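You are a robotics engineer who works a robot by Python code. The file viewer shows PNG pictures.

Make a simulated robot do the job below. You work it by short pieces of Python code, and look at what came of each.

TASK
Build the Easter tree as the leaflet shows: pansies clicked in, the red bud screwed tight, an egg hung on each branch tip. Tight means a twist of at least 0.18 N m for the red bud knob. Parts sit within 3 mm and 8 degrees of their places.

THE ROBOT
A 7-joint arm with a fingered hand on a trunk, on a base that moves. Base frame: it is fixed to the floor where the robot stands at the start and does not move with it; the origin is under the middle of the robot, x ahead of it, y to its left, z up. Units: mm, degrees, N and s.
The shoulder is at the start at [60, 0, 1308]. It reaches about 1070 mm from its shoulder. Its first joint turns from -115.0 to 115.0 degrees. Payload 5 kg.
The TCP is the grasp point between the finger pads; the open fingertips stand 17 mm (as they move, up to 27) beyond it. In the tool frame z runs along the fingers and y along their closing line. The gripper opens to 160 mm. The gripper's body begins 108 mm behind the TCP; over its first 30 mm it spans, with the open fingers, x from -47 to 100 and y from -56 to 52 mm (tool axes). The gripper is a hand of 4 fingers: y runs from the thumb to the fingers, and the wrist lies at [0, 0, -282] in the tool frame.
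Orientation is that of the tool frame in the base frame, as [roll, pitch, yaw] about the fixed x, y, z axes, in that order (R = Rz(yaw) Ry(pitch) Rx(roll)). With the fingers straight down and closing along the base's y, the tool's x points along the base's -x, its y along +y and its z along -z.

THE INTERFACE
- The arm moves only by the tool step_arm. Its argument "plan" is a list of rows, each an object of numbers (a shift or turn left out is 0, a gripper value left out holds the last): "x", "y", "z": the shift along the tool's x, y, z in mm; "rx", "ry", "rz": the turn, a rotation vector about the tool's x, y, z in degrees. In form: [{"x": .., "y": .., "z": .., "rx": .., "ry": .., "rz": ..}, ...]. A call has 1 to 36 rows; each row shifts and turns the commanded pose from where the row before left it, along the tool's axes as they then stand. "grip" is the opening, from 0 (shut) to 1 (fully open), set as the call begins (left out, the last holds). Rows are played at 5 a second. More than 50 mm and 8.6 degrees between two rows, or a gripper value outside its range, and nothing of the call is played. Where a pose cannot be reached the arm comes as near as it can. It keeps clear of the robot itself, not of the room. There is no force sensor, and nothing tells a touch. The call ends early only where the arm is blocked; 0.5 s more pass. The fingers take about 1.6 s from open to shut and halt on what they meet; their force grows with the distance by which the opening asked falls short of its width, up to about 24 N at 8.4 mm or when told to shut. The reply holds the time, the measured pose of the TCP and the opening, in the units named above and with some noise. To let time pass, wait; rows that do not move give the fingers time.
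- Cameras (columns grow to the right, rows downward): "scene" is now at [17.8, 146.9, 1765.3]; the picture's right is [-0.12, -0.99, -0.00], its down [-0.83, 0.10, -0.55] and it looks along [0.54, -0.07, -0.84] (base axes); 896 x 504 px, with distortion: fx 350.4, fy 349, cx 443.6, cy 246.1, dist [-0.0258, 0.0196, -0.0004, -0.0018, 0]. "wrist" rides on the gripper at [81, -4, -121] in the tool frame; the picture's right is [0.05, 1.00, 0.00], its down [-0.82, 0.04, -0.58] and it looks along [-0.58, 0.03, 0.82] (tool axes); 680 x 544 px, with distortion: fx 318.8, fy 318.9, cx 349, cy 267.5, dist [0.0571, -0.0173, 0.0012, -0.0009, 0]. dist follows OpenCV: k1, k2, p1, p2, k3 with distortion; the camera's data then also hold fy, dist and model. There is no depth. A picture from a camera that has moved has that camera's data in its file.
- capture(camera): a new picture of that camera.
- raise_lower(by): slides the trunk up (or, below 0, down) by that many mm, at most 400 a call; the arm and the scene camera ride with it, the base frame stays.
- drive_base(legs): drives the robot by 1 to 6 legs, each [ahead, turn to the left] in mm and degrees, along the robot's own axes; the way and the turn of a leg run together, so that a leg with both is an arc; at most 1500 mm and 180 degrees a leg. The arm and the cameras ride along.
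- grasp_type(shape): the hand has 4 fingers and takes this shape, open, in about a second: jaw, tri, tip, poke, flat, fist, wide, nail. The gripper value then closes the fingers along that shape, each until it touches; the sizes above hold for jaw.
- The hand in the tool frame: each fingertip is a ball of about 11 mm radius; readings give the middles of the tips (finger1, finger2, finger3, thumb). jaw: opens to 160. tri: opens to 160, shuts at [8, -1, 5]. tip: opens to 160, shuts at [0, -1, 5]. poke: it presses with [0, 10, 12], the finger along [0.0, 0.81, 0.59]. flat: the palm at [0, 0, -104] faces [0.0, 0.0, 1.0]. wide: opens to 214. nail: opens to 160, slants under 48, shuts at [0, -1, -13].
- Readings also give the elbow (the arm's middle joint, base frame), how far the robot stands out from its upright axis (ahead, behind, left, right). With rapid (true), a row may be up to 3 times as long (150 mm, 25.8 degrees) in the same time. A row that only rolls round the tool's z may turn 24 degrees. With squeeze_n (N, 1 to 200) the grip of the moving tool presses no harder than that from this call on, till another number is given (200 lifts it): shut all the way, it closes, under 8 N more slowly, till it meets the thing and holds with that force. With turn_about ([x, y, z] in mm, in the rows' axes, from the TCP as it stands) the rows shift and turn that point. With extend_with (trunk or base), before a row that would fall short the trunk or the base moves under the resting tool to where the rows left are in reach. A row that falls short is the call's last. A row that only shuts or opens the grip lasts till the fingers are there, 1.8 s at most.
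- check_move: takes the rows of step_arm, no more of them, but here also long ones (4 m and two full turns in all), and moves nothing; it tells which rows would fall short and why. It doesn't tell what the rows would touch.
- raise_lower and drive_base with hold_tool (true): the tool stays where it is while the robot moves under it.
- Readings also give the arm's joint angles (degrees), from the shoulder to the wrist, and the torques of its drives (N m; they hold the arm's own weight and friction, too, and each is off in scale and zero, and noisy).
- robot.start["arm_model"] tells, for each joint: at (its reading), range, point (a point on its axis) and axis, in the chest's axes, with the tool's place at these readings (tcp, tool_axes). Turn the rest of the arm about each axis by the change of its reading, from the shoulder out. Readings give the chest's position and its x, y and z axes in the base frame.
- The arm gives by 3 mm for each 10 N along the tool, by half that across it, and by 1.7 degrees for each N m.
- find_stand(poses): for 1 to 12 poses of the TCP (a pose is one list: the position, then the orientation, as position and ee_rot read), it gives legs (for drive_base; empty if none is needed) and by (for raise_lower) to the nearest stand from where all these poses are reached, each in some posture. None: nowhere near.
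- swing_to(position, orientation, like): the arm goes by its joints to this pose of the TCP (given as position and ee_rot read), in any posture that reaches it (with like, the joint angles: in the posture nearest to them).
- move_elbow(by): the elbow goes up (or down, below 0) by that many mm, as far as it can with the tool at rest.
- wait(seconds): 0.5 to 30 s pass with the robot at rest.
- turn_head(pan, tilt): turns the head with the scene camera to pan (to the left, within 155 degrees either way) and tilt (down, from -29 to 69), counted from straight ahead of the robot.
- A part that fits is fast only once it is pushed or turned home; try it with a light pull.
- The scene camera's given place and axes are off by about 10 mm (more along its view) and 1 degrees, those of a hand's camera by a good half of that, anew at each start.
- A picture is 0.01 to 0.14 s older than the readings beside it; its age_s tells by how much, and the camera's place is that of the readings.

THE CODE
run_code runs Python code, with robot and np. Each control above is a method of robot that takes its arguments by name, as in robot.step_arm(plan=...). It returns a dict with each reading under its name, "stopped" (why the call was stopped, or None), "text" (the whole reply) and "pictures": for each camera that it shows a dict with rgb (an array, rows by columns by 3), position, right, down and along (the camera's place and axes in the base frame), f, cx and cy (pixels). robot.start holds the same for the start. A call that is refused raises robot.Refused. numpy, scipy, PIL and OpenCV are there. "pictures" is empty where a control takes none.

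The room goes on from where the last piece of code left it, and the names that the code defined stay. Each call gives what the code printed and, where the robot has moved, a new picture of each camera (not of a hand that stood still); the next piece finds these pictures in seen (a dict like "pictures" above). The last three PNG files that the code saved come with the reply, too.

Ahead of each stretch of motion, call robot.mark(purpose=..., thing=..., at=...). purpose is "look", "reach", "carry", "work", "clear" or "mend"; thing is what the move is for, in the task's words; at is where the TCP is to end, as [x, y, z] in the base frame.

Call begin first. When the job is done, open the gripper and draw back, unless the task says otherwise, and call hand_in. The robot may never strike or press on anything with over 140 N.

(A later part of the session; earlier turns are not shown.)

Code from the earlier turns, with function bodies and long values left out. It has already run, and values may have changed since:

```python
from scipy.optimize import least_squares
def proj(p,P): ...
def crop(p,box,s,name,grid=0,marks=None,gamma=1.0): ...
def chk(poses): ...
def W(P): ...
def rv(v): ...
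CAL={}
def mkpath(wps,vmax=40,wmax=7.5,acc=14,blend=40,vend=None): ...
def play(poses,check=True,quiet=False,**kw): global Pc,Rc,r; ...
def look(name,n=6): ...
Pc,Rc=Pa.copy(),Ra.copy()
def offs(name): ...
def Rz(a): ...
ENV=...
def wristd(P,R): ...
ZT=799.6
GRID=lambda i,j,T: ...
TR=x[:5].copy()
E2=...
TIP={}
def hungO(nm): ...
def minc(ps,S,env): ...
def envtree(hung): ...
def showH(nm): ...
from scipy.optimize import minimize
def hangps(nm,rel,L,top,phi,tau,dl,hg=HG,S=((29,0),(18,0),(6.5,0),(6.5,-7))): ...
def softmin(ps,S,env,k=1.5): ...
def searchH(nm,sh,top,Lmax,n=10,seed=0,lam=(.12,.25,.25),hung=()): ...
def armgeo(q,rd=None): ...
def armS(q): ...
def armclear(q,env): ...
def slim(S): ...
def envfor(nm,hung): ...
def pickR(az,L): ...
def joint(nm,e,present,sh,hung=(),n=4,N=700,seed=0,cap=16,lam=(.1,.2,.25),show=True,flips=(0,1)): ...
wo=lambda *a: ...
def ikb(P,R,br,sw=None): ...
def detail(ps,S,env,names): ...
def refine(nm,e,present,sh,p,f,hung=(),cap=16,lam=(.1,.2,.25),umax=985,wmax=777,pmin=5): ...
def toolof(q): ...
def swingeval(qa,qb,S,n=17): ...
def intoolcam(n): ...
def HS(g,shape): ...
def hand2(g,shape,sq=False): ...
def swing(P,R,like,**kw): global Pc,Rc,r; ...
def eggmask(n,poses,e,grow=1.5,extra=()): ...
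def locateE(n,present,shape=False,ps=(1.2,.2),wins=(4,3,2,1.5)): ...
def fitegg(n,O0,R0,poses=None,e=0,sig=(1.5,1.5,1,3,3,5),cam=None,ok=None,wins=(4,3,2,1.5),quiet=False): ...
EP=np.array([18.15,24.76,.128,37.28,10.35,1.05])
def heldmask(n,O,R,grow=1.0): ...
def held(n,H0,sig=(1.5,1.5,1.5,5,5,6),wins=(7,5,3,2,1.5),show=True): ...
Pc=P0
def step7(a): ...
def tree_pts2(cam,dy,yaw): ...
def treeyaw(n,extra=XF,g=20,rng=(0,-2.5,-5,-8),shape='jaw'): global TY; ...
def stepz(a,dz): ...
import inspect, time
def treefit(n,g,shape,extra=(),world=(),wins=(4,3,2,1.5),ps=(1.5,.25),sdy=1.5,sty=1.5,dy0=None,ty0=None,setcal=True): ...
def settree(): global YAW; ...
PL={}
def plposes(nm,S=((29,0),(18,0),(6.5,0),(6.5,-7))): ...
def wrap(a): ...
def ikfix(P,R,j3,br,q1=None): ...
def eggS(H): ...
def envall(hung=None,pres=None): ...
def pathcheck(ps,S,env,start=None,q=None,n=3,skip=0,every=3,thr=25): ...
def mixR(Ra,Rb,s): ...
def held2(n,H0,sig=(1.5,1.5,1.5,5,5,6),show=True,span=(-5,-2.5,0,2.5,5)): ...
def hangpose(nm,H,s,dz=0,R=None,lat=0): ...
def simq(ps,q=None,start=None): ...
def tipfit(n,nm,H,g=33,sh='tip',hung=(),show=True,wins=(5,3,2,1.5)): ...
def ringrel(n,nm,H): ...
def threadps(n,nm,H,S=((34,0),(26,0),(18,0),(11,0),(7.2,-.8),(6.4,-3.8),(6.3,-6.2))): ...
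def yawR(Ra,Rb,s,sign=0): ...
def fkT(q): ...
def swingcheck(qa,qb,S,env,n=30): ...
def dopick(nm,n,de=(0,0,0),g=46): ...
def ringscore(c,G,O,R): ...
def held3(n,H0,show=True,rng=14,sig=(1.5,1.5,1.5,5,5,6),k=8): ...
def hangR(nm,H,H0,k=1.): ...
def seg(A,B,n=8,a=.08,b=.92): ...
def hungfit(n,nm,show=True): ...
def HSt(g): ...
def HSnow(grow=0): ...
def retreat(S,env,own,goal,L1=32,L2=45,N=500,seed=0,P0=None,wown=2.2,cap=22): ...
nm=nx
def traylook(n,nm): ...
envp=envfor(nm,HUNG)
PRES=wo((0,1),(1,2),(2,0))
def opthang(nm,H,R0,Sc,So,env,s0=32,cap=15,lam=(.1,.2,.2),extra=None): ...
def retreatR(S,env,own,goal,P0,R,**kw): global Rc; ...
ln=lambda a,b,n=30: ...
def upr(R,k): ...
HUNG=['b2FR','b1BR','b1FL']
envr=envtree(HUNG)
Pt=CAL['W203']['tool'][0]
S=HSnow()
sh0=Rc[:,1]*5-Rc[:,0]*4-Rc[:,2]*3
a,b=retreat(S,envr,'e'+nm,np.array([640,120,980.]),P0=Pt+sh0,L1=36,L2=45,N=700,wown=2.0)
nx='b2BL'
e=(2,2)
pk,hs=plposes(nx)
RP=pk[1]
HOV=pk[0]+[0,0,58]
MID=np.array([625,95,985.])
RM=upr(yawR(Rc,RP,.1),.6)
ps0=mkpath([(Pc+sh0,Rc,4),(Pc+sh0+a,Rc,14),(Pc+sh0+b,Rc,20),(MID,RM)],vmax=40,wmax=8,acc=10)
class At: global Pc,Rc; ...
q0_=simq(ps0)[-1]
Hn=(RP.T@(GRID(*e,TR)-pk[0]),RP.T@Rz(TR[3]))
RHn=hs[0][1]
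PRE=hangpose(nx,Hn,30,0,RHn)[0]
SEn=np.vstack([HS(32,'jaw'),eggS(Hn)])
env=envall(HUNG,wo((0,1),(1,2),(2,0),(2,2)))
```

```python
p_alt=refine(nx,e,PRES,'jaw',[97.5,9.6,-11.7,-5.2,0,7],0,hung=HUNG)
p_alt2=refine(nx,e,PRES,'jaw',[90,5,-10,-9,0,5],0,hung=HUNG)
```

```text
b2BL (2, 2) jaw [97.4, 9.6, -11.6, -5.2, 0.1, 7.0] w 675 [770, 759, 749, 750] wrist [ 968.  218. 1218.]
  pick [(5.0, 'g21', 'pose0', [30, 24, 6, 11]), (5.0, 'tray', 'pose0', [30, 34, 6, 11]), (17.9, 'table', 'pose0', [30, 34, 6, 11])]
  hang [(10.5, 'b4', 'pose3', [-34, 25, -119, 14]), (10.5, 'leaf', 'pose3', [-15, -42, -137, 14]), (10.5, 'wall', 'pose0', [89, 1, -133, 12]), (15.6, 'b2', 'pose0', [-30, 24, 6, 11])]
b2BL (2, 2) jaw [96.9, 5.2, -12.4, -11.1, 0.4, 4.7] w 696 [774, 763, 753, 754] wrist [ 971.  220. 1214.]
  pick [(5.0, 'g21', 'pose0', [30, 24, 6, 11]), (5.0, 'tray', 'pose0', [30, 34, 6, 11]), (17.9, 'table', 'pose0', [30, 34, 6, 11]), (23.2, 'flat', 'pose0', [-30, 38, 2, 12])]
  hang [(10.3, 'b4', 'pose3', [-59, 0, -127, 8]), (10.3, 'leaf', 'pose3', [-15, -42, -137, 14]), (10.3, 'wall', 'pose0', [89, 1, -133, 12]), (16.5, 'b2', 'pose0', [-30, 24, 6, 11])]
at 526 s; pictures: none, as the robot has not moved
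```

```python
PL[nx]=(e,'jaw',p_alt2,0);pk,hs=plposes(nx);RP=pk[1];HOV=pk[0]+[0,0,58]
Hn=(RP.T@(GRID(*e,TR)-pk[0]),RP.T@Rz(TR[3]));RHn=hs[0][1];SEn=np.vstack([HS(32,'jaw'),eggS(Hn)])
def descent(nm,H,R0,S,env,s0=29,hs_=(10,22,36,52,72,100,135,175),cap=14,wmax=772,j3=0,ownk=1.0,P0=None):
    "poses rising from the threading start, each with the most room and least change"
    t=TIP[nm];d=t['d'];lat=np.cross([0,0,1],d);P0=hangpose(nm,H,s0,0,R0)[0] if P0 is None else P0;n=len(hs_);out=[(P0,R0)];x=np.zeros(5);xs=[x];hprev=0;v=np.zeros(5)
    for h in hs_:
        pose=lambda x,h:(P0+d*x[0]+lat*x[1]+[0,0,h],rv(x[2:])@R0)
        def cost(y):
            ps=[pose(y,h),pose((x+y)/2,(h+hprev)/2)];c=minc(ps,S,env)[0];P,R=ps[0];Wp=P-282*R[:,2];dd=(y-x)/(h-hprev)
            return -min(c,cap+h*.08)+4*np.linalg.norm(dd*[1,1,3,3,3])**2+2*np.linalg.norm((dd-v)*[1,1,3,3,3])**2+.5*max(0,wristd(P,R)-wmax)+.3*max(0,Wp[0]-975+h*.15)
        sol=[minimize(cost,y0,method='Nelder-Mead',options=dict(maxfev=250,initial_simplex=y0+np.vstack([np.zeros(5),np.diag([4,4,2,2,2.])]))) for y0 in(x,x+v*(h-hprev)+[4,0,0,0,0])]
        y=min(sol,key=lambda s:s.fun).x;v=(y-x)/(h-hprev);x=y;hprev=h;out.append(pose(y,h));P,R=out[-1]
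        print(h,np.round(y,1),[(a,b) for a,b,c_,e_ in detail([out[-1]],S,env,0)[:3]],'w',round(wristd(P,R)),'u',round((P-282*R[:,2])[0]))
    return out
envb={k:env[k] for k in('wall','leaf','b4','b3','b2','trunk','sill')}
DS=descent(nx,Hn,RHn,SEn,envb)
for j3 in(-20,0,20,40): print(j3,[armclear(ikfix(*p,j3,1),envb) for p in DS[::3]],np.round(ikfix(*DS[0],j3,1)))
```

```text
10 [ 2.1 -3.7  0.5 -0.7  0.2] [(1.0, 'b2'), (7.3, 'wall'), (19.8, 'leaf')] w 772 u 972
22 [ 5.2 -8.1  0.7 -1.8  0.6] [(-0.4, 'b2'), (4.7, 'wall')] w 769 u 972
36 [ 11.3 -10.1   0.8  -3.5   1. ] [(0.2, 'b2'), (2.1, 'wall')] w 767 u 970
52 [15.  -8.6  1.  -5.   1.8] [(4.1, 'wall'), (7.0, 'b2'), (20.7, 'leaf')] w 762 u 963
72 [ 9.5 -4.4  1.  -6.9  1.9] [(9.2, 'leaf'), (13.6, 'wall'), (13.9, 'b2')] w 747 u 947
100 [  2.1 -16.9   2.3  -8.    0.8] [(13.3, 'wall'), (23.4, 'leaf')] w 734 u 945
135 [ -3.9  -7.1   2.9 -13.6   0.2] [(21.5, 'b4')] w 706 u 910
175 [  0.   -5.    3.1 -15.9  -0. ] [] w 704 u 901
-20 [(23.6, 'wall'), (26.0, 'wall'), (50.8, 'wall')] [-35.  83. -20.  29. -26. 101.  45.]
0 [(24.6, 'wall'), (27.1, 'wall'), (52.7, 'wall')] [-30.  83.   0.  29. -46. 101.  50.]
20 [(25.4, 'wall'), (28.1, 'wall'), (54.0, 'wall')] [-25.  83.  20.  29. -67. 104.  53.]
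40 [(25.8, 'wall'), (28.7, 'wall'), (55.0, 'wall')] [-20.  86.  40.  29. -89. 109.  54.]
at 526 s; pictures: none, as the robot has not moved
```

```python
def ringpose(nm,H,v,R):
    return hangpose(nm,H,v[0],v[2],R,lat=v[1])
def opttraj(nm,H,R0,Sh,env,X0,tg=11,tge=7,wmax=772,it=40,nfix=4,tiltmax=14,wsm=.25):
    "X rows: ring s,lat,dz and a turn of the tool (branch axes); the first nfix places are fixed"
    t=TIP[nm];d=t['d'];B=np.array([d,np.cross([0,0,1],d),[0,0,1]]);X0=np.array(X0,float);n=len(X0);Se=eggS(H);free=np.ones((n,6),bool);free[:nfix,:3]=False;free[:,2]=False;own='b%d'%(t['k']+1)
    def unpack(x): X=X0.copy();X[free]=x;X[0,3:]=X[1,3:];return X
    pose=lambda v:ringpose(nm,H,v[:3],rv(v[3:]@B)@R0)
    def samples(X): return [pose(v) for v in np.vstack([np.array([X[i],(X[i]+X[i+1])/2]) for i in range(n-1)]+[X[-1:]])]
    def dists(ps,S):
        Y=np.concatenate([P+S[:,:3]@R.T for P,R in ps]);return {k:(f(Y).reshape(len(ps),-1)-S[:,3]).min(1) for k,f in env.items()}
    def res(x):
        X=unpack(x);ps=samples(X);o=[np.maximum(0,tg-v) for v in dists(ps,Sh).values()];k0=2*(nfix-1)
        o.append(np.maximum(0,tge-dists(ps[k0:],Se)[own]))
        D=np.diff(X[1:]*[1,1,1,2,2,2],axis=0);L=np.maximum(np.linalg.norm(np.diff(X0[1:,:3],axis=0),axis=1),8)[:,None];o+=[(wsm*D/np.sqrt(L))[:,[0,1,3,4,5]].ravel(),(4*wsm*np.diff(D/L,axis=0))[:,3:].ravel()]
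        for v in X[1:nfix]:
            R=rv(v[3:]@B)@R0;ax=B@R@H[1][:,1];up=B@R@H[1][:,2];a=np.degrees(np.r_[up[1],ax[2],ax[1]]);o+=[a*.06,np.maximum(0,np.abs(a)-[22,tiltmax,12])]
        o.append(np.array([max(0,wristd(*p)-wmax) for p in ps]));o.append(np.array([.5*max(0,(p[0]-282*p[1][:,2])[0]-978) for p in ps]));return np.concatenate(o)
    s=least_squares(res,X0[free],diff_step=None,x_scale=1.,max_nfev=it,method='trf',jac='2-point');X=unpack(s.x)
    for v in X:
        p=pose(v);R=p[1];print(np.round(v,1),[(a,b) for a,b,c_,e_ in detail([p],Sh,env,0)[:3]],'egg',round(float(dists([p],Se)[own][0]),1),'w',round(wristd(*p)),'axis',np.round(B@R@H[1][:,1],2).tolist())
    print('min hand',{k:round(float(v.min()),1) for k,v in dists(samples(X),Sh).items() if v.min()<20},'egg',round(float(dists(samples(X)[2*nfix-2:],Se)[own].min()),1))
    return X,[pose(v) for v in X]
X0=[[6.4,0,-5.5,0,0,0],[6.5,0,0,0,0,0],[17,0,0,0,0,0],[30,0,0,0,-3,0],[40,0,10,0,-7,0],[47,0,26,0,-11,0],[48,0,45,0,-13,0],[45,-3,72,0,-14,0],[40,-5,110,0,-15,0],[30,-5,175,0,-16,0]]
t0=time.time();XT,PT_=opttraj(nx,Hn,RHn,HS(32,'jaw'),envb,X0);print(time.time()-t0)
```

```text
[ 6.4  0.  -5.5  0.5  0.6 -1.8] [(10.9, 'b4'), (12.2, 'leaf'), (17.3, 'b2')] egg 1.2 w 758 axis [0.98, -0.06, -0.2]
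[ 6.5  0.   0.   0.5  0.6 -1.8] [(11.2, 'b4'), (14.1, 'leaf'), (14.6, 'b2')] egg 3.7 w 758 axis [0.98, -0.06, -0.2]
[17.   0.   0.   1.6 -2.6 -1.2] [(12.3, 'b4'), (16.3, 'b2'), (16.5, 'leaf')] egg 4.2 w 754 axis [0.99, -0.05, -0.14]
[30.   0.   0.   2.1 -5.9 -0.6] [(12.4, 'wall'), (13.8, 'b4'), (17.2, 'b2')] egg 9.3 w 752 axis [1.0, -0.04, -0.09]
[38.7  2.3 10.   1.7 -8.7 -0.2] [(11.1, 'wall'), (13.9, 'b2'), (16.2, 'leaf')] egg 7.1 w 747 axis [1.0, -0.03, -0.04]
[ 45.7   4.8  26.    0.8 -11.5   0.2] [(11.0, 'wall'), (11.3, 'b2'), (19.3, 'leaf')] egg 8.1 w 740 axis [1.0, -0.03, 0.01]
[ 47.3   5.4  45.    0.  -13.1   0.3] [(11.0, 'wall'), (15.8, 'leaf'), (17.6, 'b2')] egg 8.9 w 732 axis [1.0, -0.03, 0.04]
[ 45.9   2.9  72.   -0.5 -14.    0.4] [(11.3, 'wall'), (11.4, 'leaf')] egg 20.8 w 726 axis [1.0, -0.03, 0.05]
[ 43.1   0.3 110.   -0.9 -14.4   0.4] [(12.3, 'wall')] egg 50.8 w 722 axis [1.0, -0.03, 0.06]
[ 39.3  -1.7 175.   -1.  -14.8   0.3] [(14.4, 'wall')] egg 112.1 w 722 axis [1.0, -0.03, 0.07]
min hand {'wall': 11.0, 'leaf': 11.4, 'b4': 10.9, 'b2': 11.3} egg 7.0
12.439070224761963
at 526 s; pictures: none, as the robot has not moved
```

```python
MID=np.array([625,90,980.]);RM=upr(yawR(Rc,RP,.08,-1),.7)
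ps0=mkpath([(Pc+sh0,Rc,4),(Pc+sh0+a,Rc,14),(Pc+sh0+b,Rc,20),(MID,RM)],vmax=40,wmax=8,acc=10)
q0_=pathcheck(ps0,S,envall(),every=30,thr=40,skip=1);print(detail([(MID,RM)],HS(160,'jaw'),envall(),0))
with At(MID,RM):
    psA=mkpath([((625,-110,962),upr(yawR(RM,RP,.3,-1),1),90),((665,-480,965),upr(yawR(RM,RP,.75,-1),.5),100),(HOV+[0,30,40],RP,35),(HOV,RP)],vmax=45,wmax=8.3)
    qA=pathcheck(psA,HS(110,'jaw'),envall(),q=q0_,thr=40)
print(chk(ps0[::2]+psA[::2]+[pk]))
```

```text
11 rows; near: {'leaf': (17.4, 2), 'b1': (16.4, 3), 'b3': (15.7, 1), 'eb1FL': (3.4, 1)}
    (0, [-12, 65, 40, 102, -103, 65, -94], 553)
    (10, [8, 51, 57, 129, -91, 56, -78], 404)
[]
26 rows; near: {'b2': (32.5, 3), 'eb2FR': (38.0, 3), 'g21': (21.1, 24), 'g22': (25.6, 25), 'g02': (34.3, 25)}
    (0, [9, 51, 57, 130, -92, 56, -77], 401)
    (3, [21, 48, 57, 136, -92, 50, -64], 363)
    (6, [39, 46, 54, 141, -92, 43, -52], 333)
    (9, [56, 44, 50, 140, -88, 38, -50], 338)
    (12, [69, 44, 46, 133, -81, 38, -52], 385)
    (15, [77, 48, 43, 120, -73, 42, -53], 459)
    (18, [82, 54, 40, 105, -68, 46, -54], 539)
    (21, [84, 62, 37, 85, -64, 52, -55], 627)
    (24, [82, 71, 35, 72, -63, 55, -60], 678)
    (25, [82, 71, 35, 71, -63, 55, -60], 682)
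every row is in reach
at 526 s; pictures: scene, wrist
```

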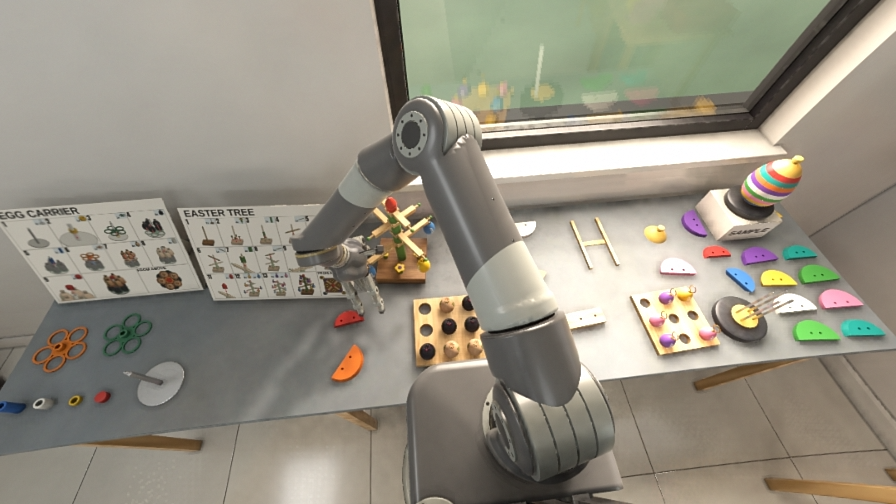

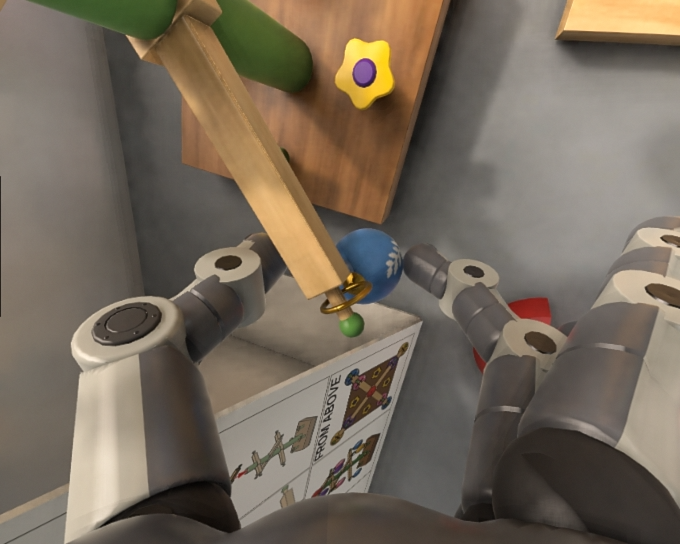

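```python
robot.mark(purpose='clear',thing='blue egg',at=W(MID))
play(ps0)
robot.mark(purpose='reach',thing='yellow egg',at=W(pk[0]))
r=robot.grasp_type(shape='jaw');print(r['time'],r['opening'],r['shape'])
play(psA,grip=46/160);nm=nx
He=traylook('W204',nm)
```

```text
t 528.9 11 rows; cmd [625.  90. 980.] err [-0.1 -1.   0.5] [0.07, -0.06, 0.15] open 58.0 q [8.4, 50.6, 57.5, 129.6, -91.7, 56.4, -77.7] tips [0.3, 38.7, 6.3] [0.8, -41.8, 4.4]
529.8 159.7 jaw
t 535.3 26 rows; cmd [ 621.3 -780.4  895.2] err [ 1.2 -0.9  1.8] [0.07, 0.11, -0.1] open 46.1 q [81.9, 71.0, 34.2, 70.7, -62.4, 55.0, -60.3] tips [0.2, 33.1, 6.4] [0.2, -36.0, 3.9]
W204 cam [1.26, 0.97, 0.42, 0.06, 0.02, -0.1] [0.05, 0.05, 0.1] [(228, 388, 0.29)] tool-cmd [1.8 0.1 1.6] [0.08, 0.1, -0.21]
  egg [-0.09, 0.6, 0.73, 0.16, -0.05, -0.51] [0.09, 0.27, 0.45, 0.2, 0.15, 0.48] [(74, 74, 0.25)]
at 535 s; pictures: scene, wrist, a.png, b.png
```

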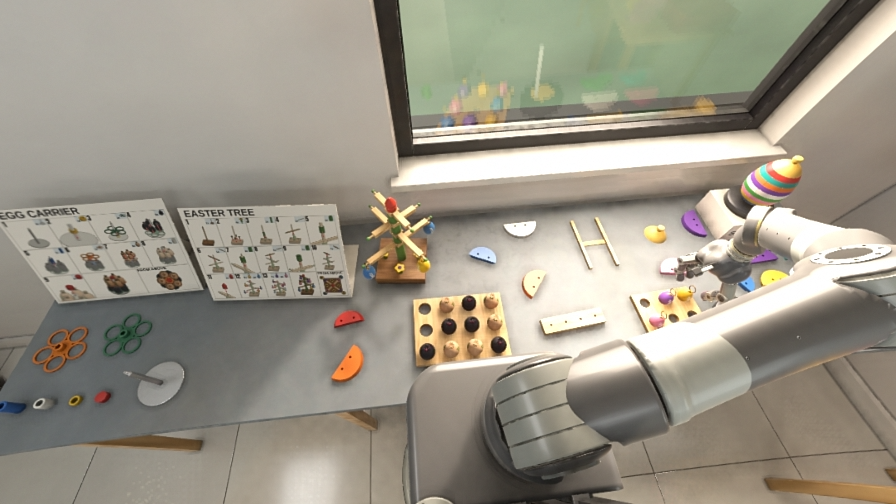

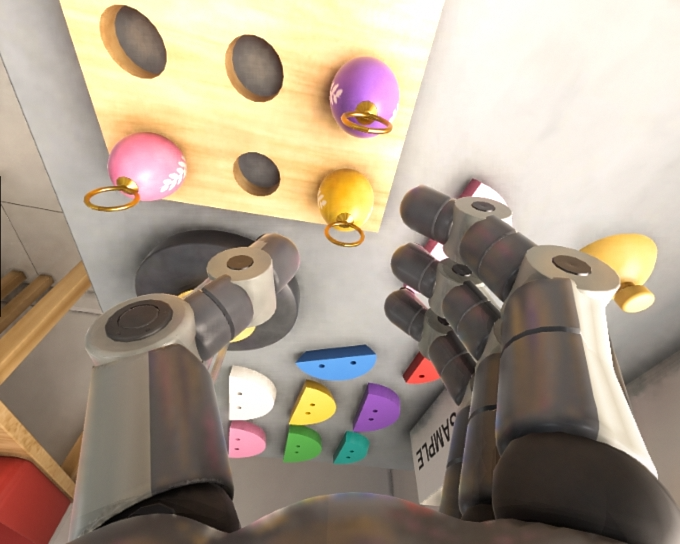

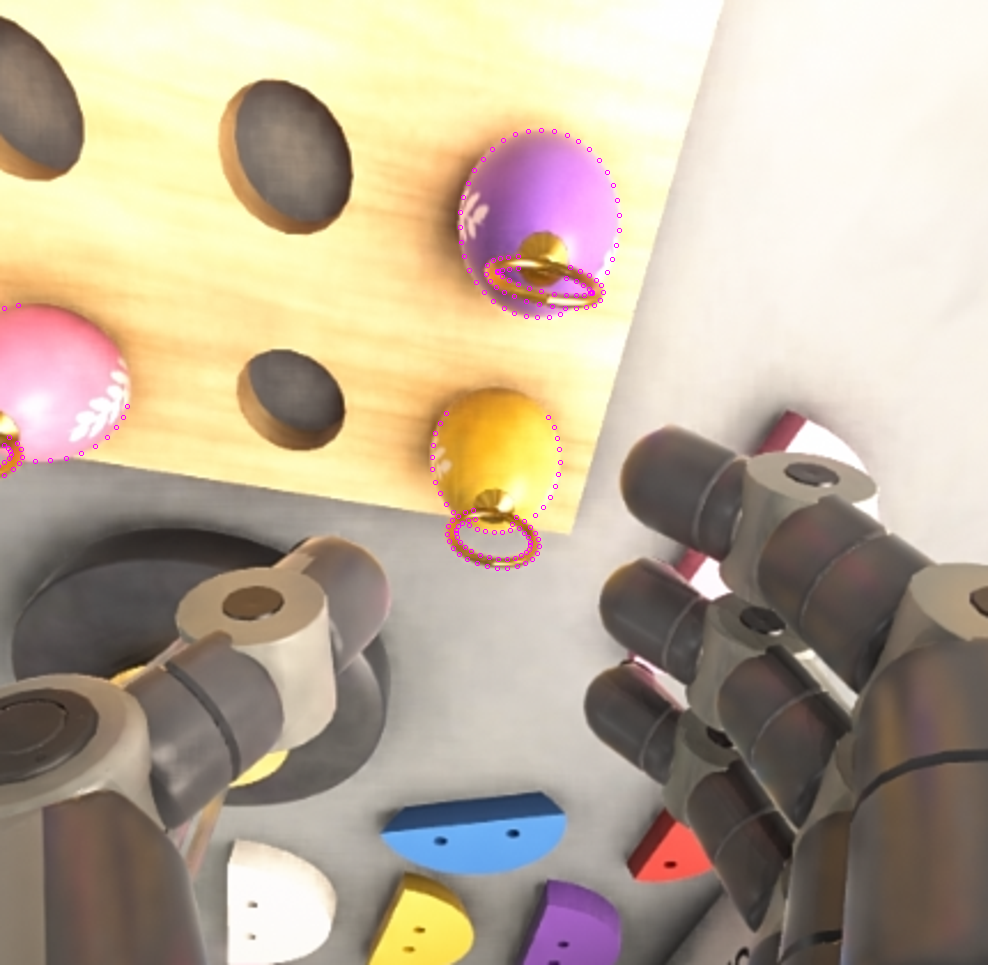

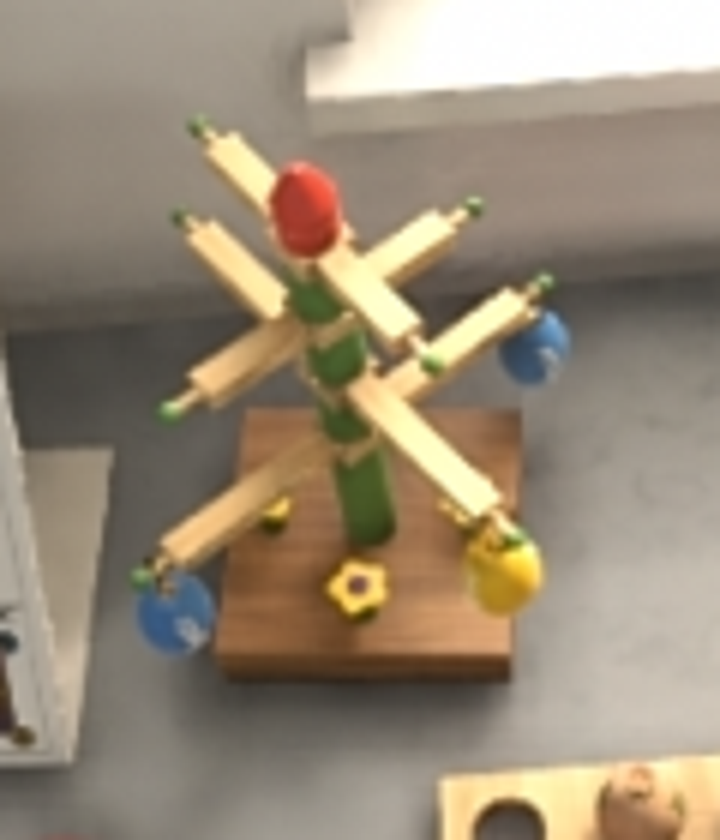

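```python
def dopick(nm,n,de=(0,0,0),g=46,gc=30):
    pk,hs=plposes(nm);o,a=offs(n);P=pk[0]+np.array(de)-o
    play(mkpath([(P+[0,0,30],pk[1],10),(P,pk[1])],vmax=25,acc=10),check=False,**({} if g is None else dict(grip=g/160)))
    play([(Pc,Rc)],grip=gc/160,squeeze_n=4,check=False);print(r['fingertips'])
    return pk,(pk[1].T@(GRID(*PL[nm][0],TR)-pk[0]),pk[1].T@Rz(TR[3]))
GP=np.array([0,.2,5.])
pk,H0=dopick(nm,'W204',(0,0,.2),g=None)
look('W205');print(H0[0],H0[0]+H0[1][:,2]*EP[3]);H=held3('W205',H0,rng=10)
```

```text
t 536.9 6 rows; cmd [ 619.9 -780.4  835.8] err [ 0.8 -1.3  0.6] [-0.03, 0.1, -0.11] open 46.1 q [80.8, 77.6, 33.0, 66.5, -64.1, 51.8, -58.9] tips [0.2, 33.1, 6.4] [0.2, -36.0, 3.9]
t 537.9 1 rows; cmd [ 619.9 -780.4  835.8] err [ 0.7 -1.2  0.9] [-0.03, 0.1, -0.11] open 34.3 q [80.8, 77.6, 33.0, 66.6, -64.1, 51.7, -58.9] tips [-0.6, 28.2, 5.9] [-0.3, -28.6, 3.7]
[[30.5, 26.4, 6.0], [-0.6, 28.2, 5.9], [-29.8, 26.1, 5.9], [-0.3, -28.6, 3.7]]
[0.4 0.2 9.7] [ -2.9   0.2 -27.4]
  held O [1.8 0.7 8.7] ring [ -1.3  -0.1 -28.5] axis [0.99, 0.115, -0.083] [(74, 74, 0.21)] [0.17, 0.06, 0.27, 0.12, 0.22, 0.47] turn [-1.1 -0.5 -0.2]
at 538 s; pictures: scene, wrist, b.png
```

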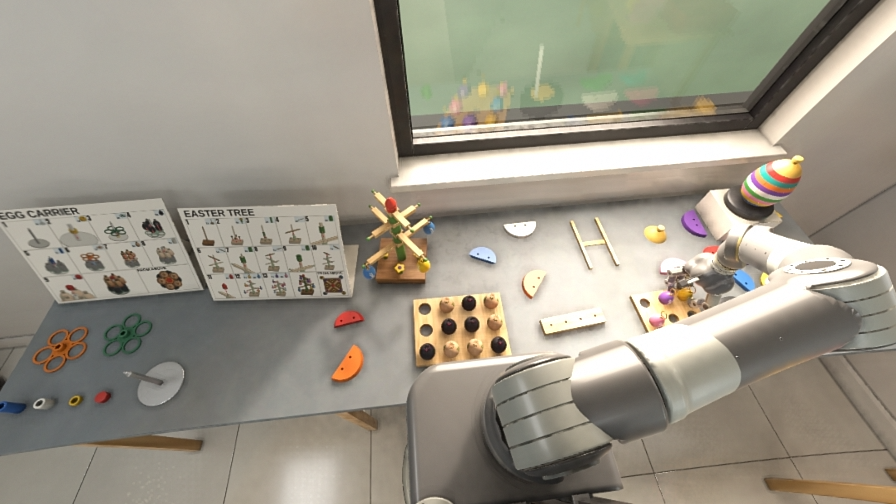

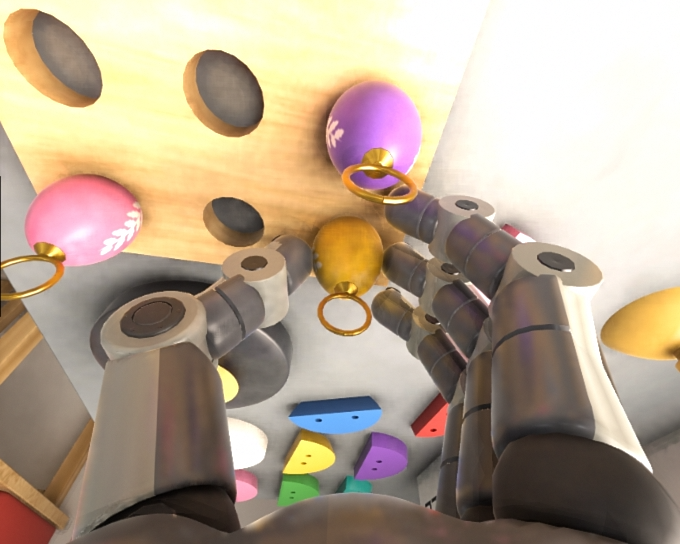

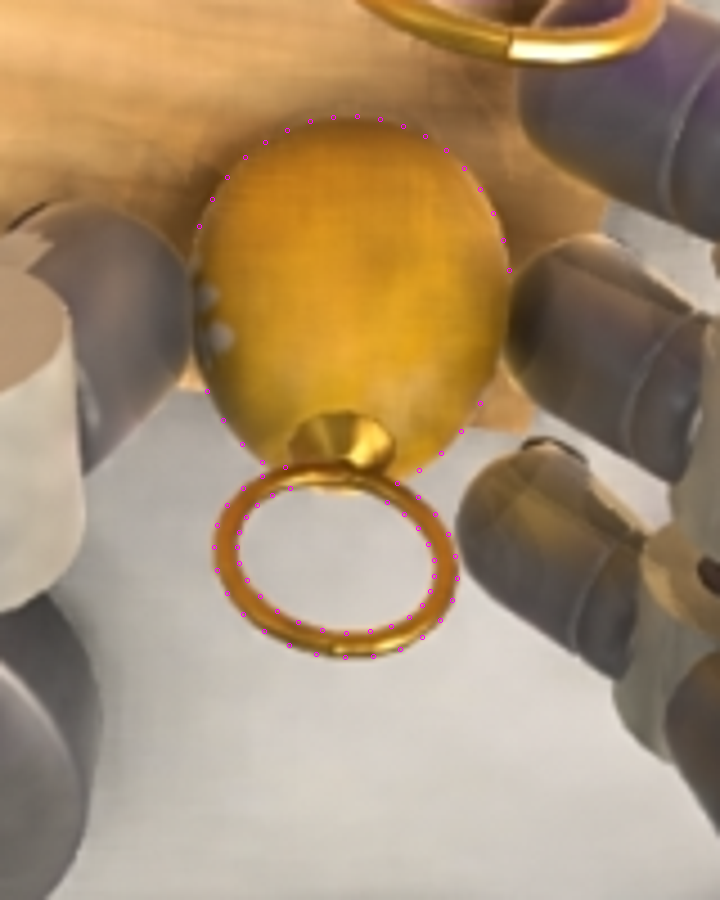

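```python
PRES=wo((0,1),(1,2),(2,0),(2,2));t=TIP[nm];d=t['d'];lat=np.cross([0,0,1],d);RP=pk[1]
X1=XT.copy();X1[-1,0]=25
XT2,PT2=opttraj(nm,H,RHn,HS(32,'jaw'),envb,X1)
TOP=PT2[-1];print(TOP[0],PT2[-2][0],PT2[-3][0])
SE=np.vstack([HS(32,'jaw'),eggS(H)]);RT_=TOP[1]
ps1=mkpath([(Pc+[0,0,90],RP,40),((740,-380,1120),yawR(RP,RT_,.45),150),((905,20,1175),yawR(RP,RT_,.95),60),(TOP[0]+[-8,0,5],RT_,30),(*PT2[-2],20),PT2[-3]],vmax=45,wmax=8,vend=7)
q=pathcheck(ps1,SE,envall(),skip=1,every=3,thr=40);print(chk(ps1[::2]+PT2[-3::-1]))
```

```text
[ 6.4  0.  -5.5  0.1  1.6 -2.1] [(10.9, 'b4'), (12.4, 'leaf'), (16.5, 'b2')] egg 1.1 w 761 axis [0.97, -0.07, -0.22]
[ 6.5  0.   0.   0.1  1.6 -2.1] [(11.2, 'b4'), (13.9, 'b2'), (14.1, 'leaf')] egg 3.6 w 761 axis [0.97, -0.07, -0.22]
[17.   0.   0.   1.5 -2.  -1.5] [(11.5, 'b4'), (15.9, 'b2'), (17.3, 'leaf')] egg 4.2 w 755 axis [0.99, -0.05, -0.16]
[30.   0.   0.   2.2 -5.6 -0.8] [(12.1, 'b4'), (12.6, 'wall'), (18.2, 'b2')] egg 9.1 w 752 axis [0.99, -0.04, -0.1]
[38.8  2.  10.   1.9 -8.6 -0.2] [(11.2, 'wall'), (14.6, 'b2'), (17.6, 'leaf')] egg 7.0 w 746 axis [1.0, -0.03, -0.05]
[ 46.    4.3  26.    1.1 -11.4   0.3] [(11.0, 'wall'), (12.8, 'b2'), (19.5, 'leaf')] egg 8.1 w 739 axis [1.0, -0.02, 0.0]
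[ 47.5   4.8  45.    0.4 -13.    0.4] [(11.0, 'wall'), (15.9, 'leaf'), (18.3, 'b2')] egg 8.8 w 732 axis [1.0, -0.02, 0.03]
[ 45.9   2.8  72.   -0.3 -13.8   0.3] [(11.0, 'leaf'), (11.7, 'wall')] egg 20.7 w 726 axis [1.0, -0.03, 0.04]
[ 42.1   0.5 110.   -0.7 -14.3   0.3] [(13.8, 'wall'), (24.2, 'leaf')] egg 50.5 w 720 axis [1.0, -0.03, 0.05]
[ 26.5  -1.5 175.   -1.  -14.7   0.3] [] egg 110.5 w 708 axis [1.0, -0.03, 0.06]
min hand {'wall': 11.0, 'leaf': 11.0, 'b4': 10.9, 'b2': 12.8} egg 7.0
[ 949.5  123.4 1124.5] [ 960.7  134.3 1059.5] [ 962.1  138.4 1021.4]
32 rows; near: {'table': (17.4, 1), 'tray': (4.5, 1), 'flat': (38.5, 1), 'g02': (36.3, 1), 'g21': (7.3, 1), 'trunk': (36.9, 23), 'b4': (27.4, 27), 'wall': (11.7, 31), 'leaf': (10.5, 30), 'b2': (20.7, 31)}
    (0, [81, 77, 33, 67, -64, 52, -59], 693)
    (3, [83, 65, 36, 78, -62, 55, -56], 657)
    (6, [80, 51, 37, 98, -61, 48, -31], 569)
    (9, [74, 38, 41, 112, -58, 46, -10], 502)
    (12, [66, 29, 45, 118, -54, 48, 9], 466)
    (15, [52, 25, 47, 118, -52, 53, 29], 469)
    (18, [33, 28, 46, 110, -56, 62, 50], 510)
    (21, [15, 35, 43, 96, -62, 74, 65], 581)
    (24, [-3, 47, 38, 75, -68, 85, 72], 664)
    (27, [-13, 61, 35, 60, -71, 86, 74], 715)
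    (30, [-14, 67, 34, 56, -72, 84, 75], 725)
    (31, [-14, 67, 34, 56, -72, 84, 75], 726)
every row is in reach
at 538 s; pictures: scene, wrist
```

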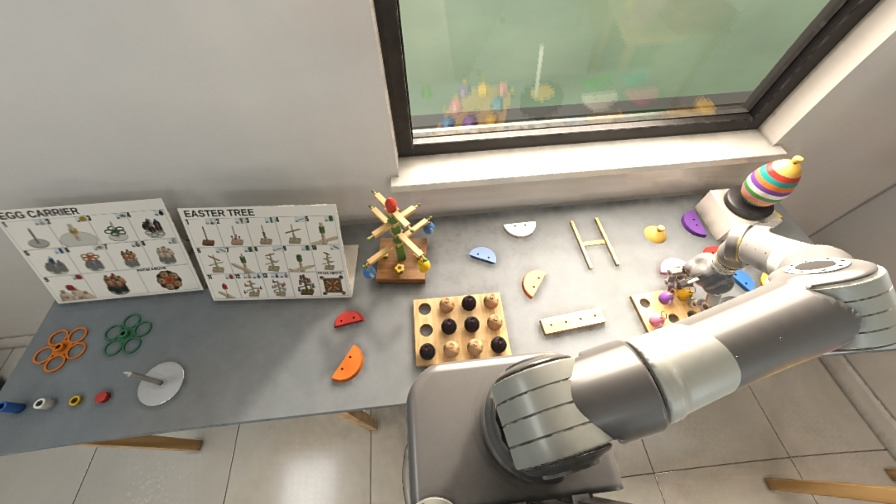

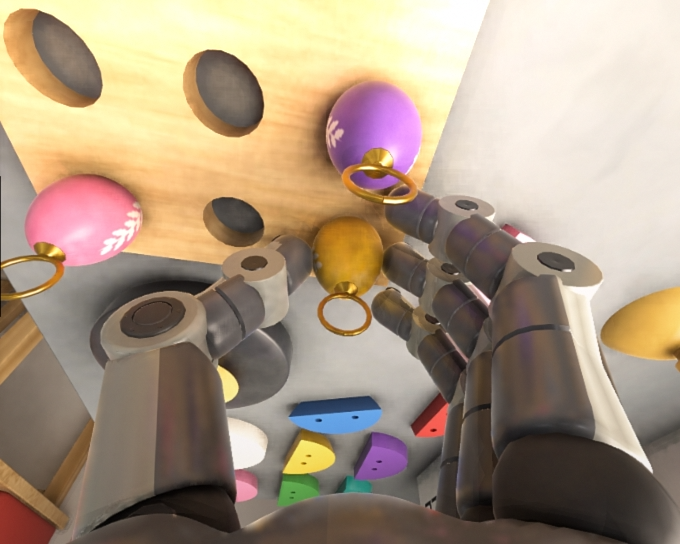

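```python
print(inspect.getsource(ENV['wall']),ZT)
E_=np.vstack([ln((1045,-300,ZT),(1045,600,ZT),60),ln((1045,61,950),(1045,61,977),5),ln((1007,61,977),(1045,61,977),6),ln((1007,61,950),(1045,61,950),6)])
for n,f_ in(('W197','a.png'),('W202','b.png')):
    c=CAL[n];v=E_-c['position'];k=(v@c['along'])>.55*np.linalg.norm(v,axis=1);crop(c,(0,0,400,500),2,f_,marks=proj(c,E_[k]),gamma=.8)
```

```text
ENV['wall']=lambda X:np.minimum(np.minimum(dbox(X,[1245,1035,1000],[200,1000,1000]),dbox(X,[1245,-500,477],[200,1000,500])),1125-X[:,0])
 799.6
at 538 s; pictures: a.png, b.png
```

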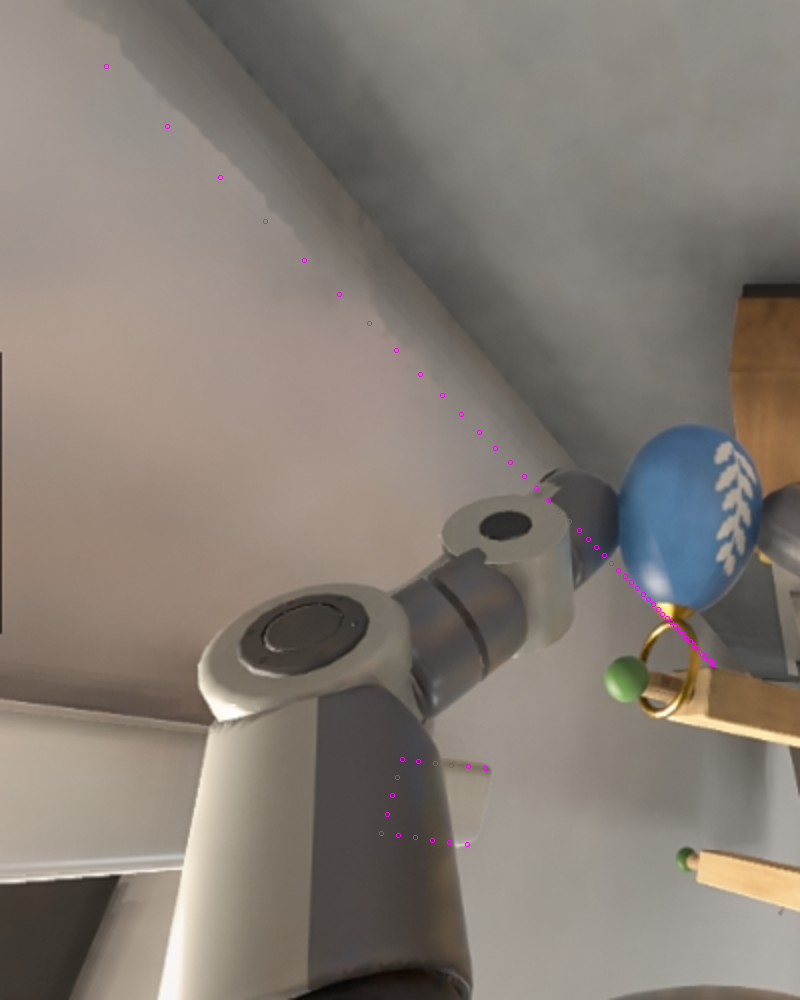

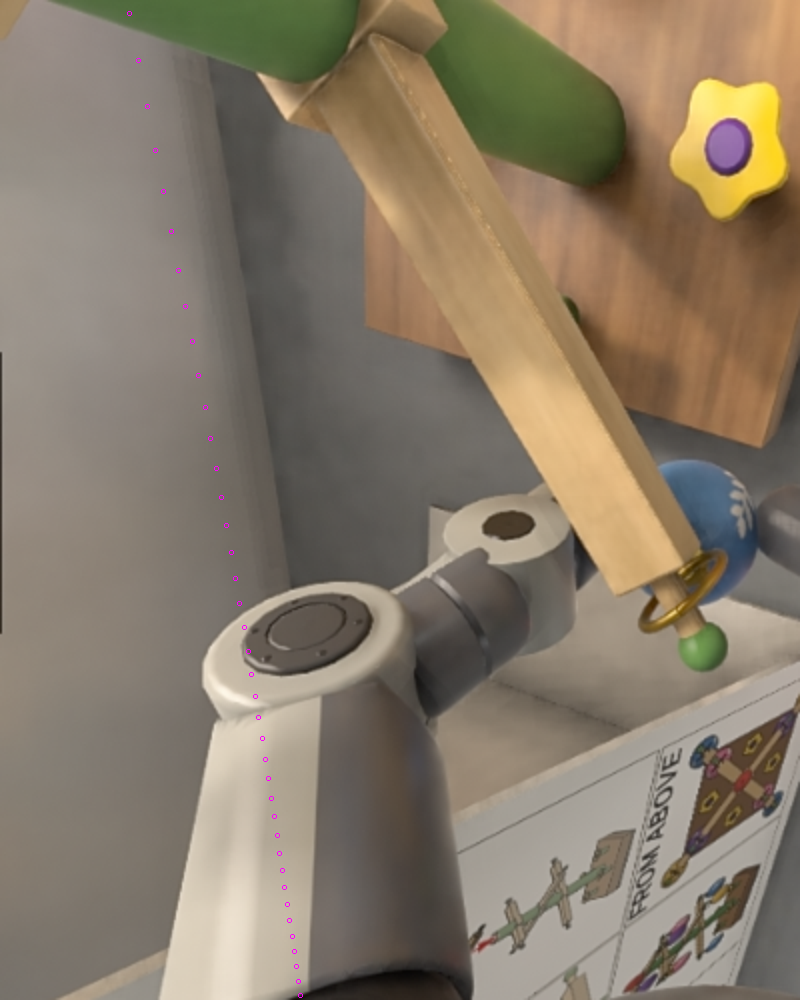

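```python
robot.mark(purpose='carry',thing='yellow egg',at=W(PT2[0][0]))
play(ps1)
look('W206');H=held3('W206',H,rng=4,k=3);x=tipfit('W206',nm,H,g=32,sh='jaw',hung=HUNG)
```

```text
t 544.7 32 rows; cmd [ 962.1  138.4 1021.4] err [-1.7  1.2  0.3] [-0.06, -0.19, -0.01] open 34.0 q [-14.6, 66.5, 33.2, 56.5, -71.0, 83.2, 75.6] tips [0.5, 27.2, 6.6] [0.0, -28.2, 4.0]
  held O [1.4 0.8 8.5] ring [ -1.1   0.1 -28.7] axis [0.992, 0.105, -0.068] [(74, 75, 0.25)] [0.17, 0.06, 0.28, 0.12, 0.23, 0.47] turn [-0.1 -0.9 -0.6]
W206 [-0.75, 1.85, -0.14, -0.18, -0.08, -0.01, -2.06] branch [-3.19, -3.84, -4.68, -5.88] [(157, 220, 0.39)] tool-cmd [-1.4  2.3  0.2]
  ring (s,lat,dz) [46.3  5.5 72.4] axis [ 1. -0.  0.] egg up [-0.   0.2  1. ]
at 545 s; pictures: scene, wrist, b.png, a.png
```

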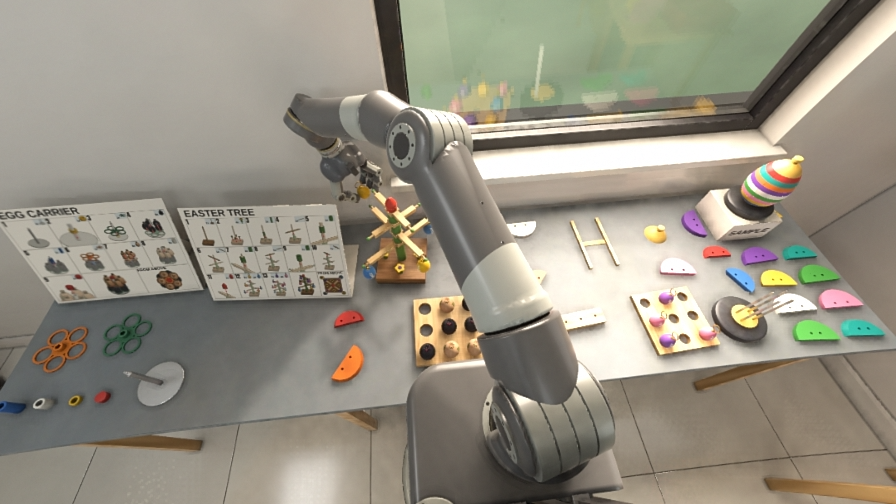

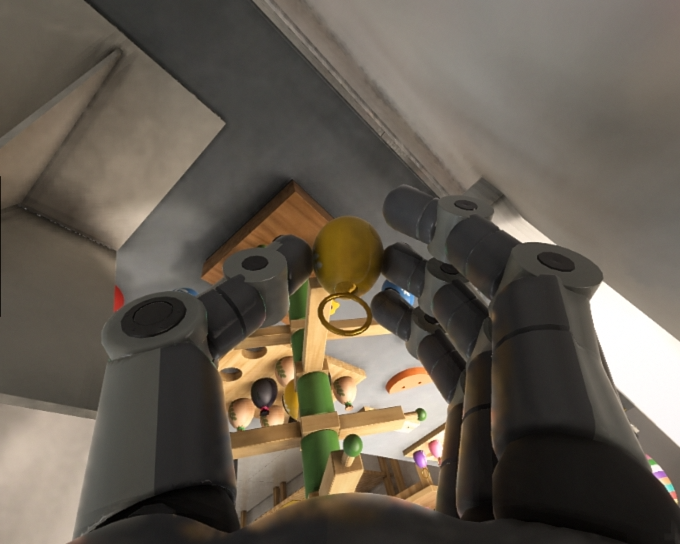

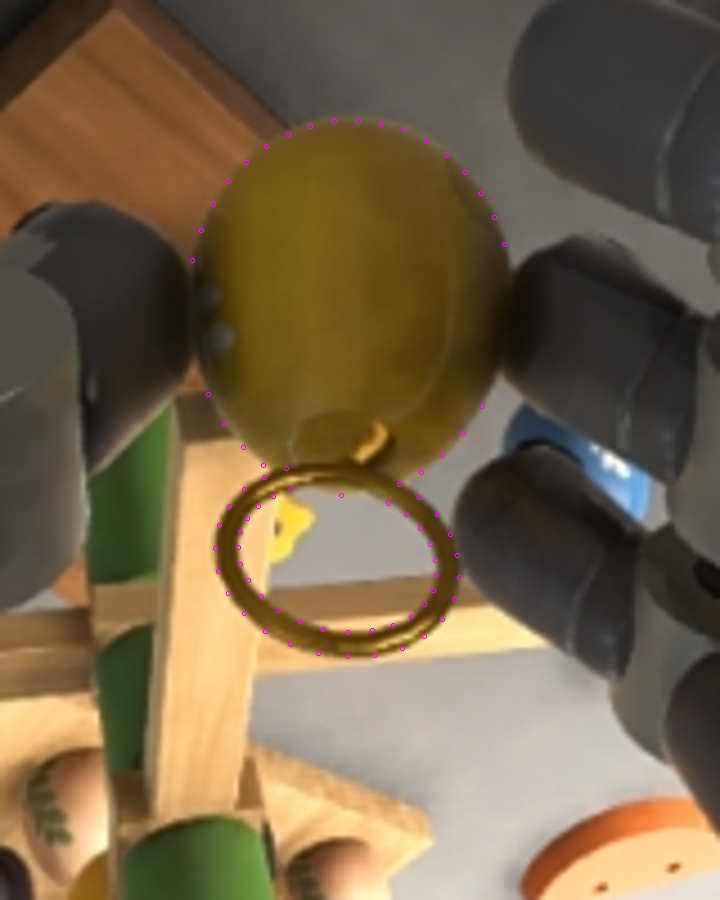

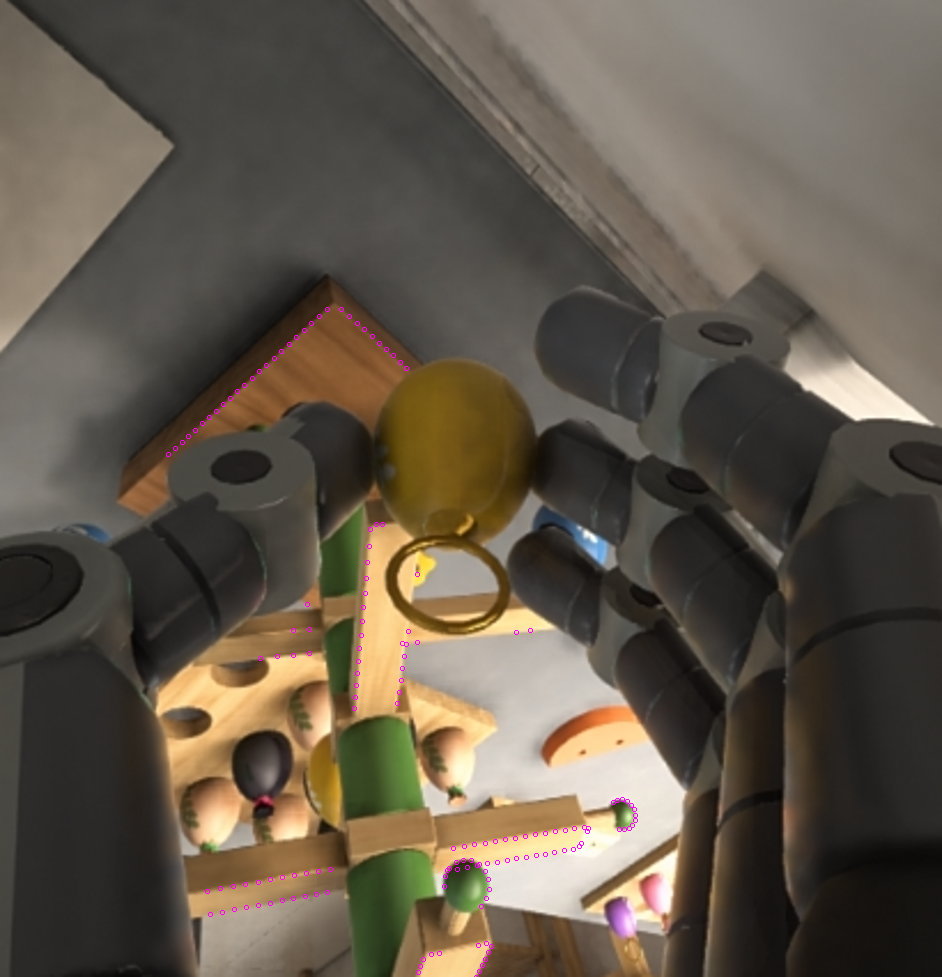

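```python
B=np.array([d,lat,[0,0,1]]);dv=ringrel('W206',nm,H)[0]-XT2[-3,:3];o=dv@B;print(o)
ps2=mkpath([(PT2[i][0]-o,PT2[i][1],8) for i in(6,5,4,3)],vmax=14,wmax=4,acc=6,vend=3)
q=pathcheck([(P+o,R) for P,R in ps2],SE,envb,start=(Pc+o,Rc),every=30)
play(ps2)
look('W207');H=held3('W207',H,rng=4,k=3);x=tipfit('W207',nm,H,g=32,sh='jaw',hung=HUNG)
```

```text
[-1.3  2.5  0.4]
10 rows; near: {'wall': (11.0, 3), 'leaf': (9.6, 0), 'b2': (6.3, 6), 'arm': (40.4, 'wall', 9), 'b4': (12.1, 9)}
    (0, [-15, 67, 33, 56, -71, 84, 75], 726)
    (9, [-17, 77, 31, 44, -70, 91, 66], 752)
t 546.9 10 rows; cmd [948.2 122.8 949.1] err [0.  0.4 1.6] [-0.08, -0.17, 0.11] open 34.0 q [-17.5, 76.8, 29.8, 44.7, -69.4, 90.8, 66.0] tips [0.5, 27.2, 6.6] [0.0, -28.2, 4.0]
  held O [1.4 0.7 8.5] ring [ -1.    0.1 -28.7] axis [0.991, 0.115, -0.065] [(77, 77, 0.27)] [0.17, 0.07, 0.28, 0.12, 0.22, 0.49] turn [ 0.2 -0.2  0.6]
W207 [-0.48, 1.37, -0.28, -0.22, -0.13, -0.01, -2.07] branch [-3.23, -3.4, -4.72, -6.32] [(101, 154, 0.32)] tool-cmd [-0.2  1.6  1. ]
  ring (s,lat,dz) [30.7 -1.2  0.8] axis [ 1.  -0.  -0.1] egg up [0.1 0.2 1. ]
at 547 s; pictures: scene, wrist, b.png, a.png
```

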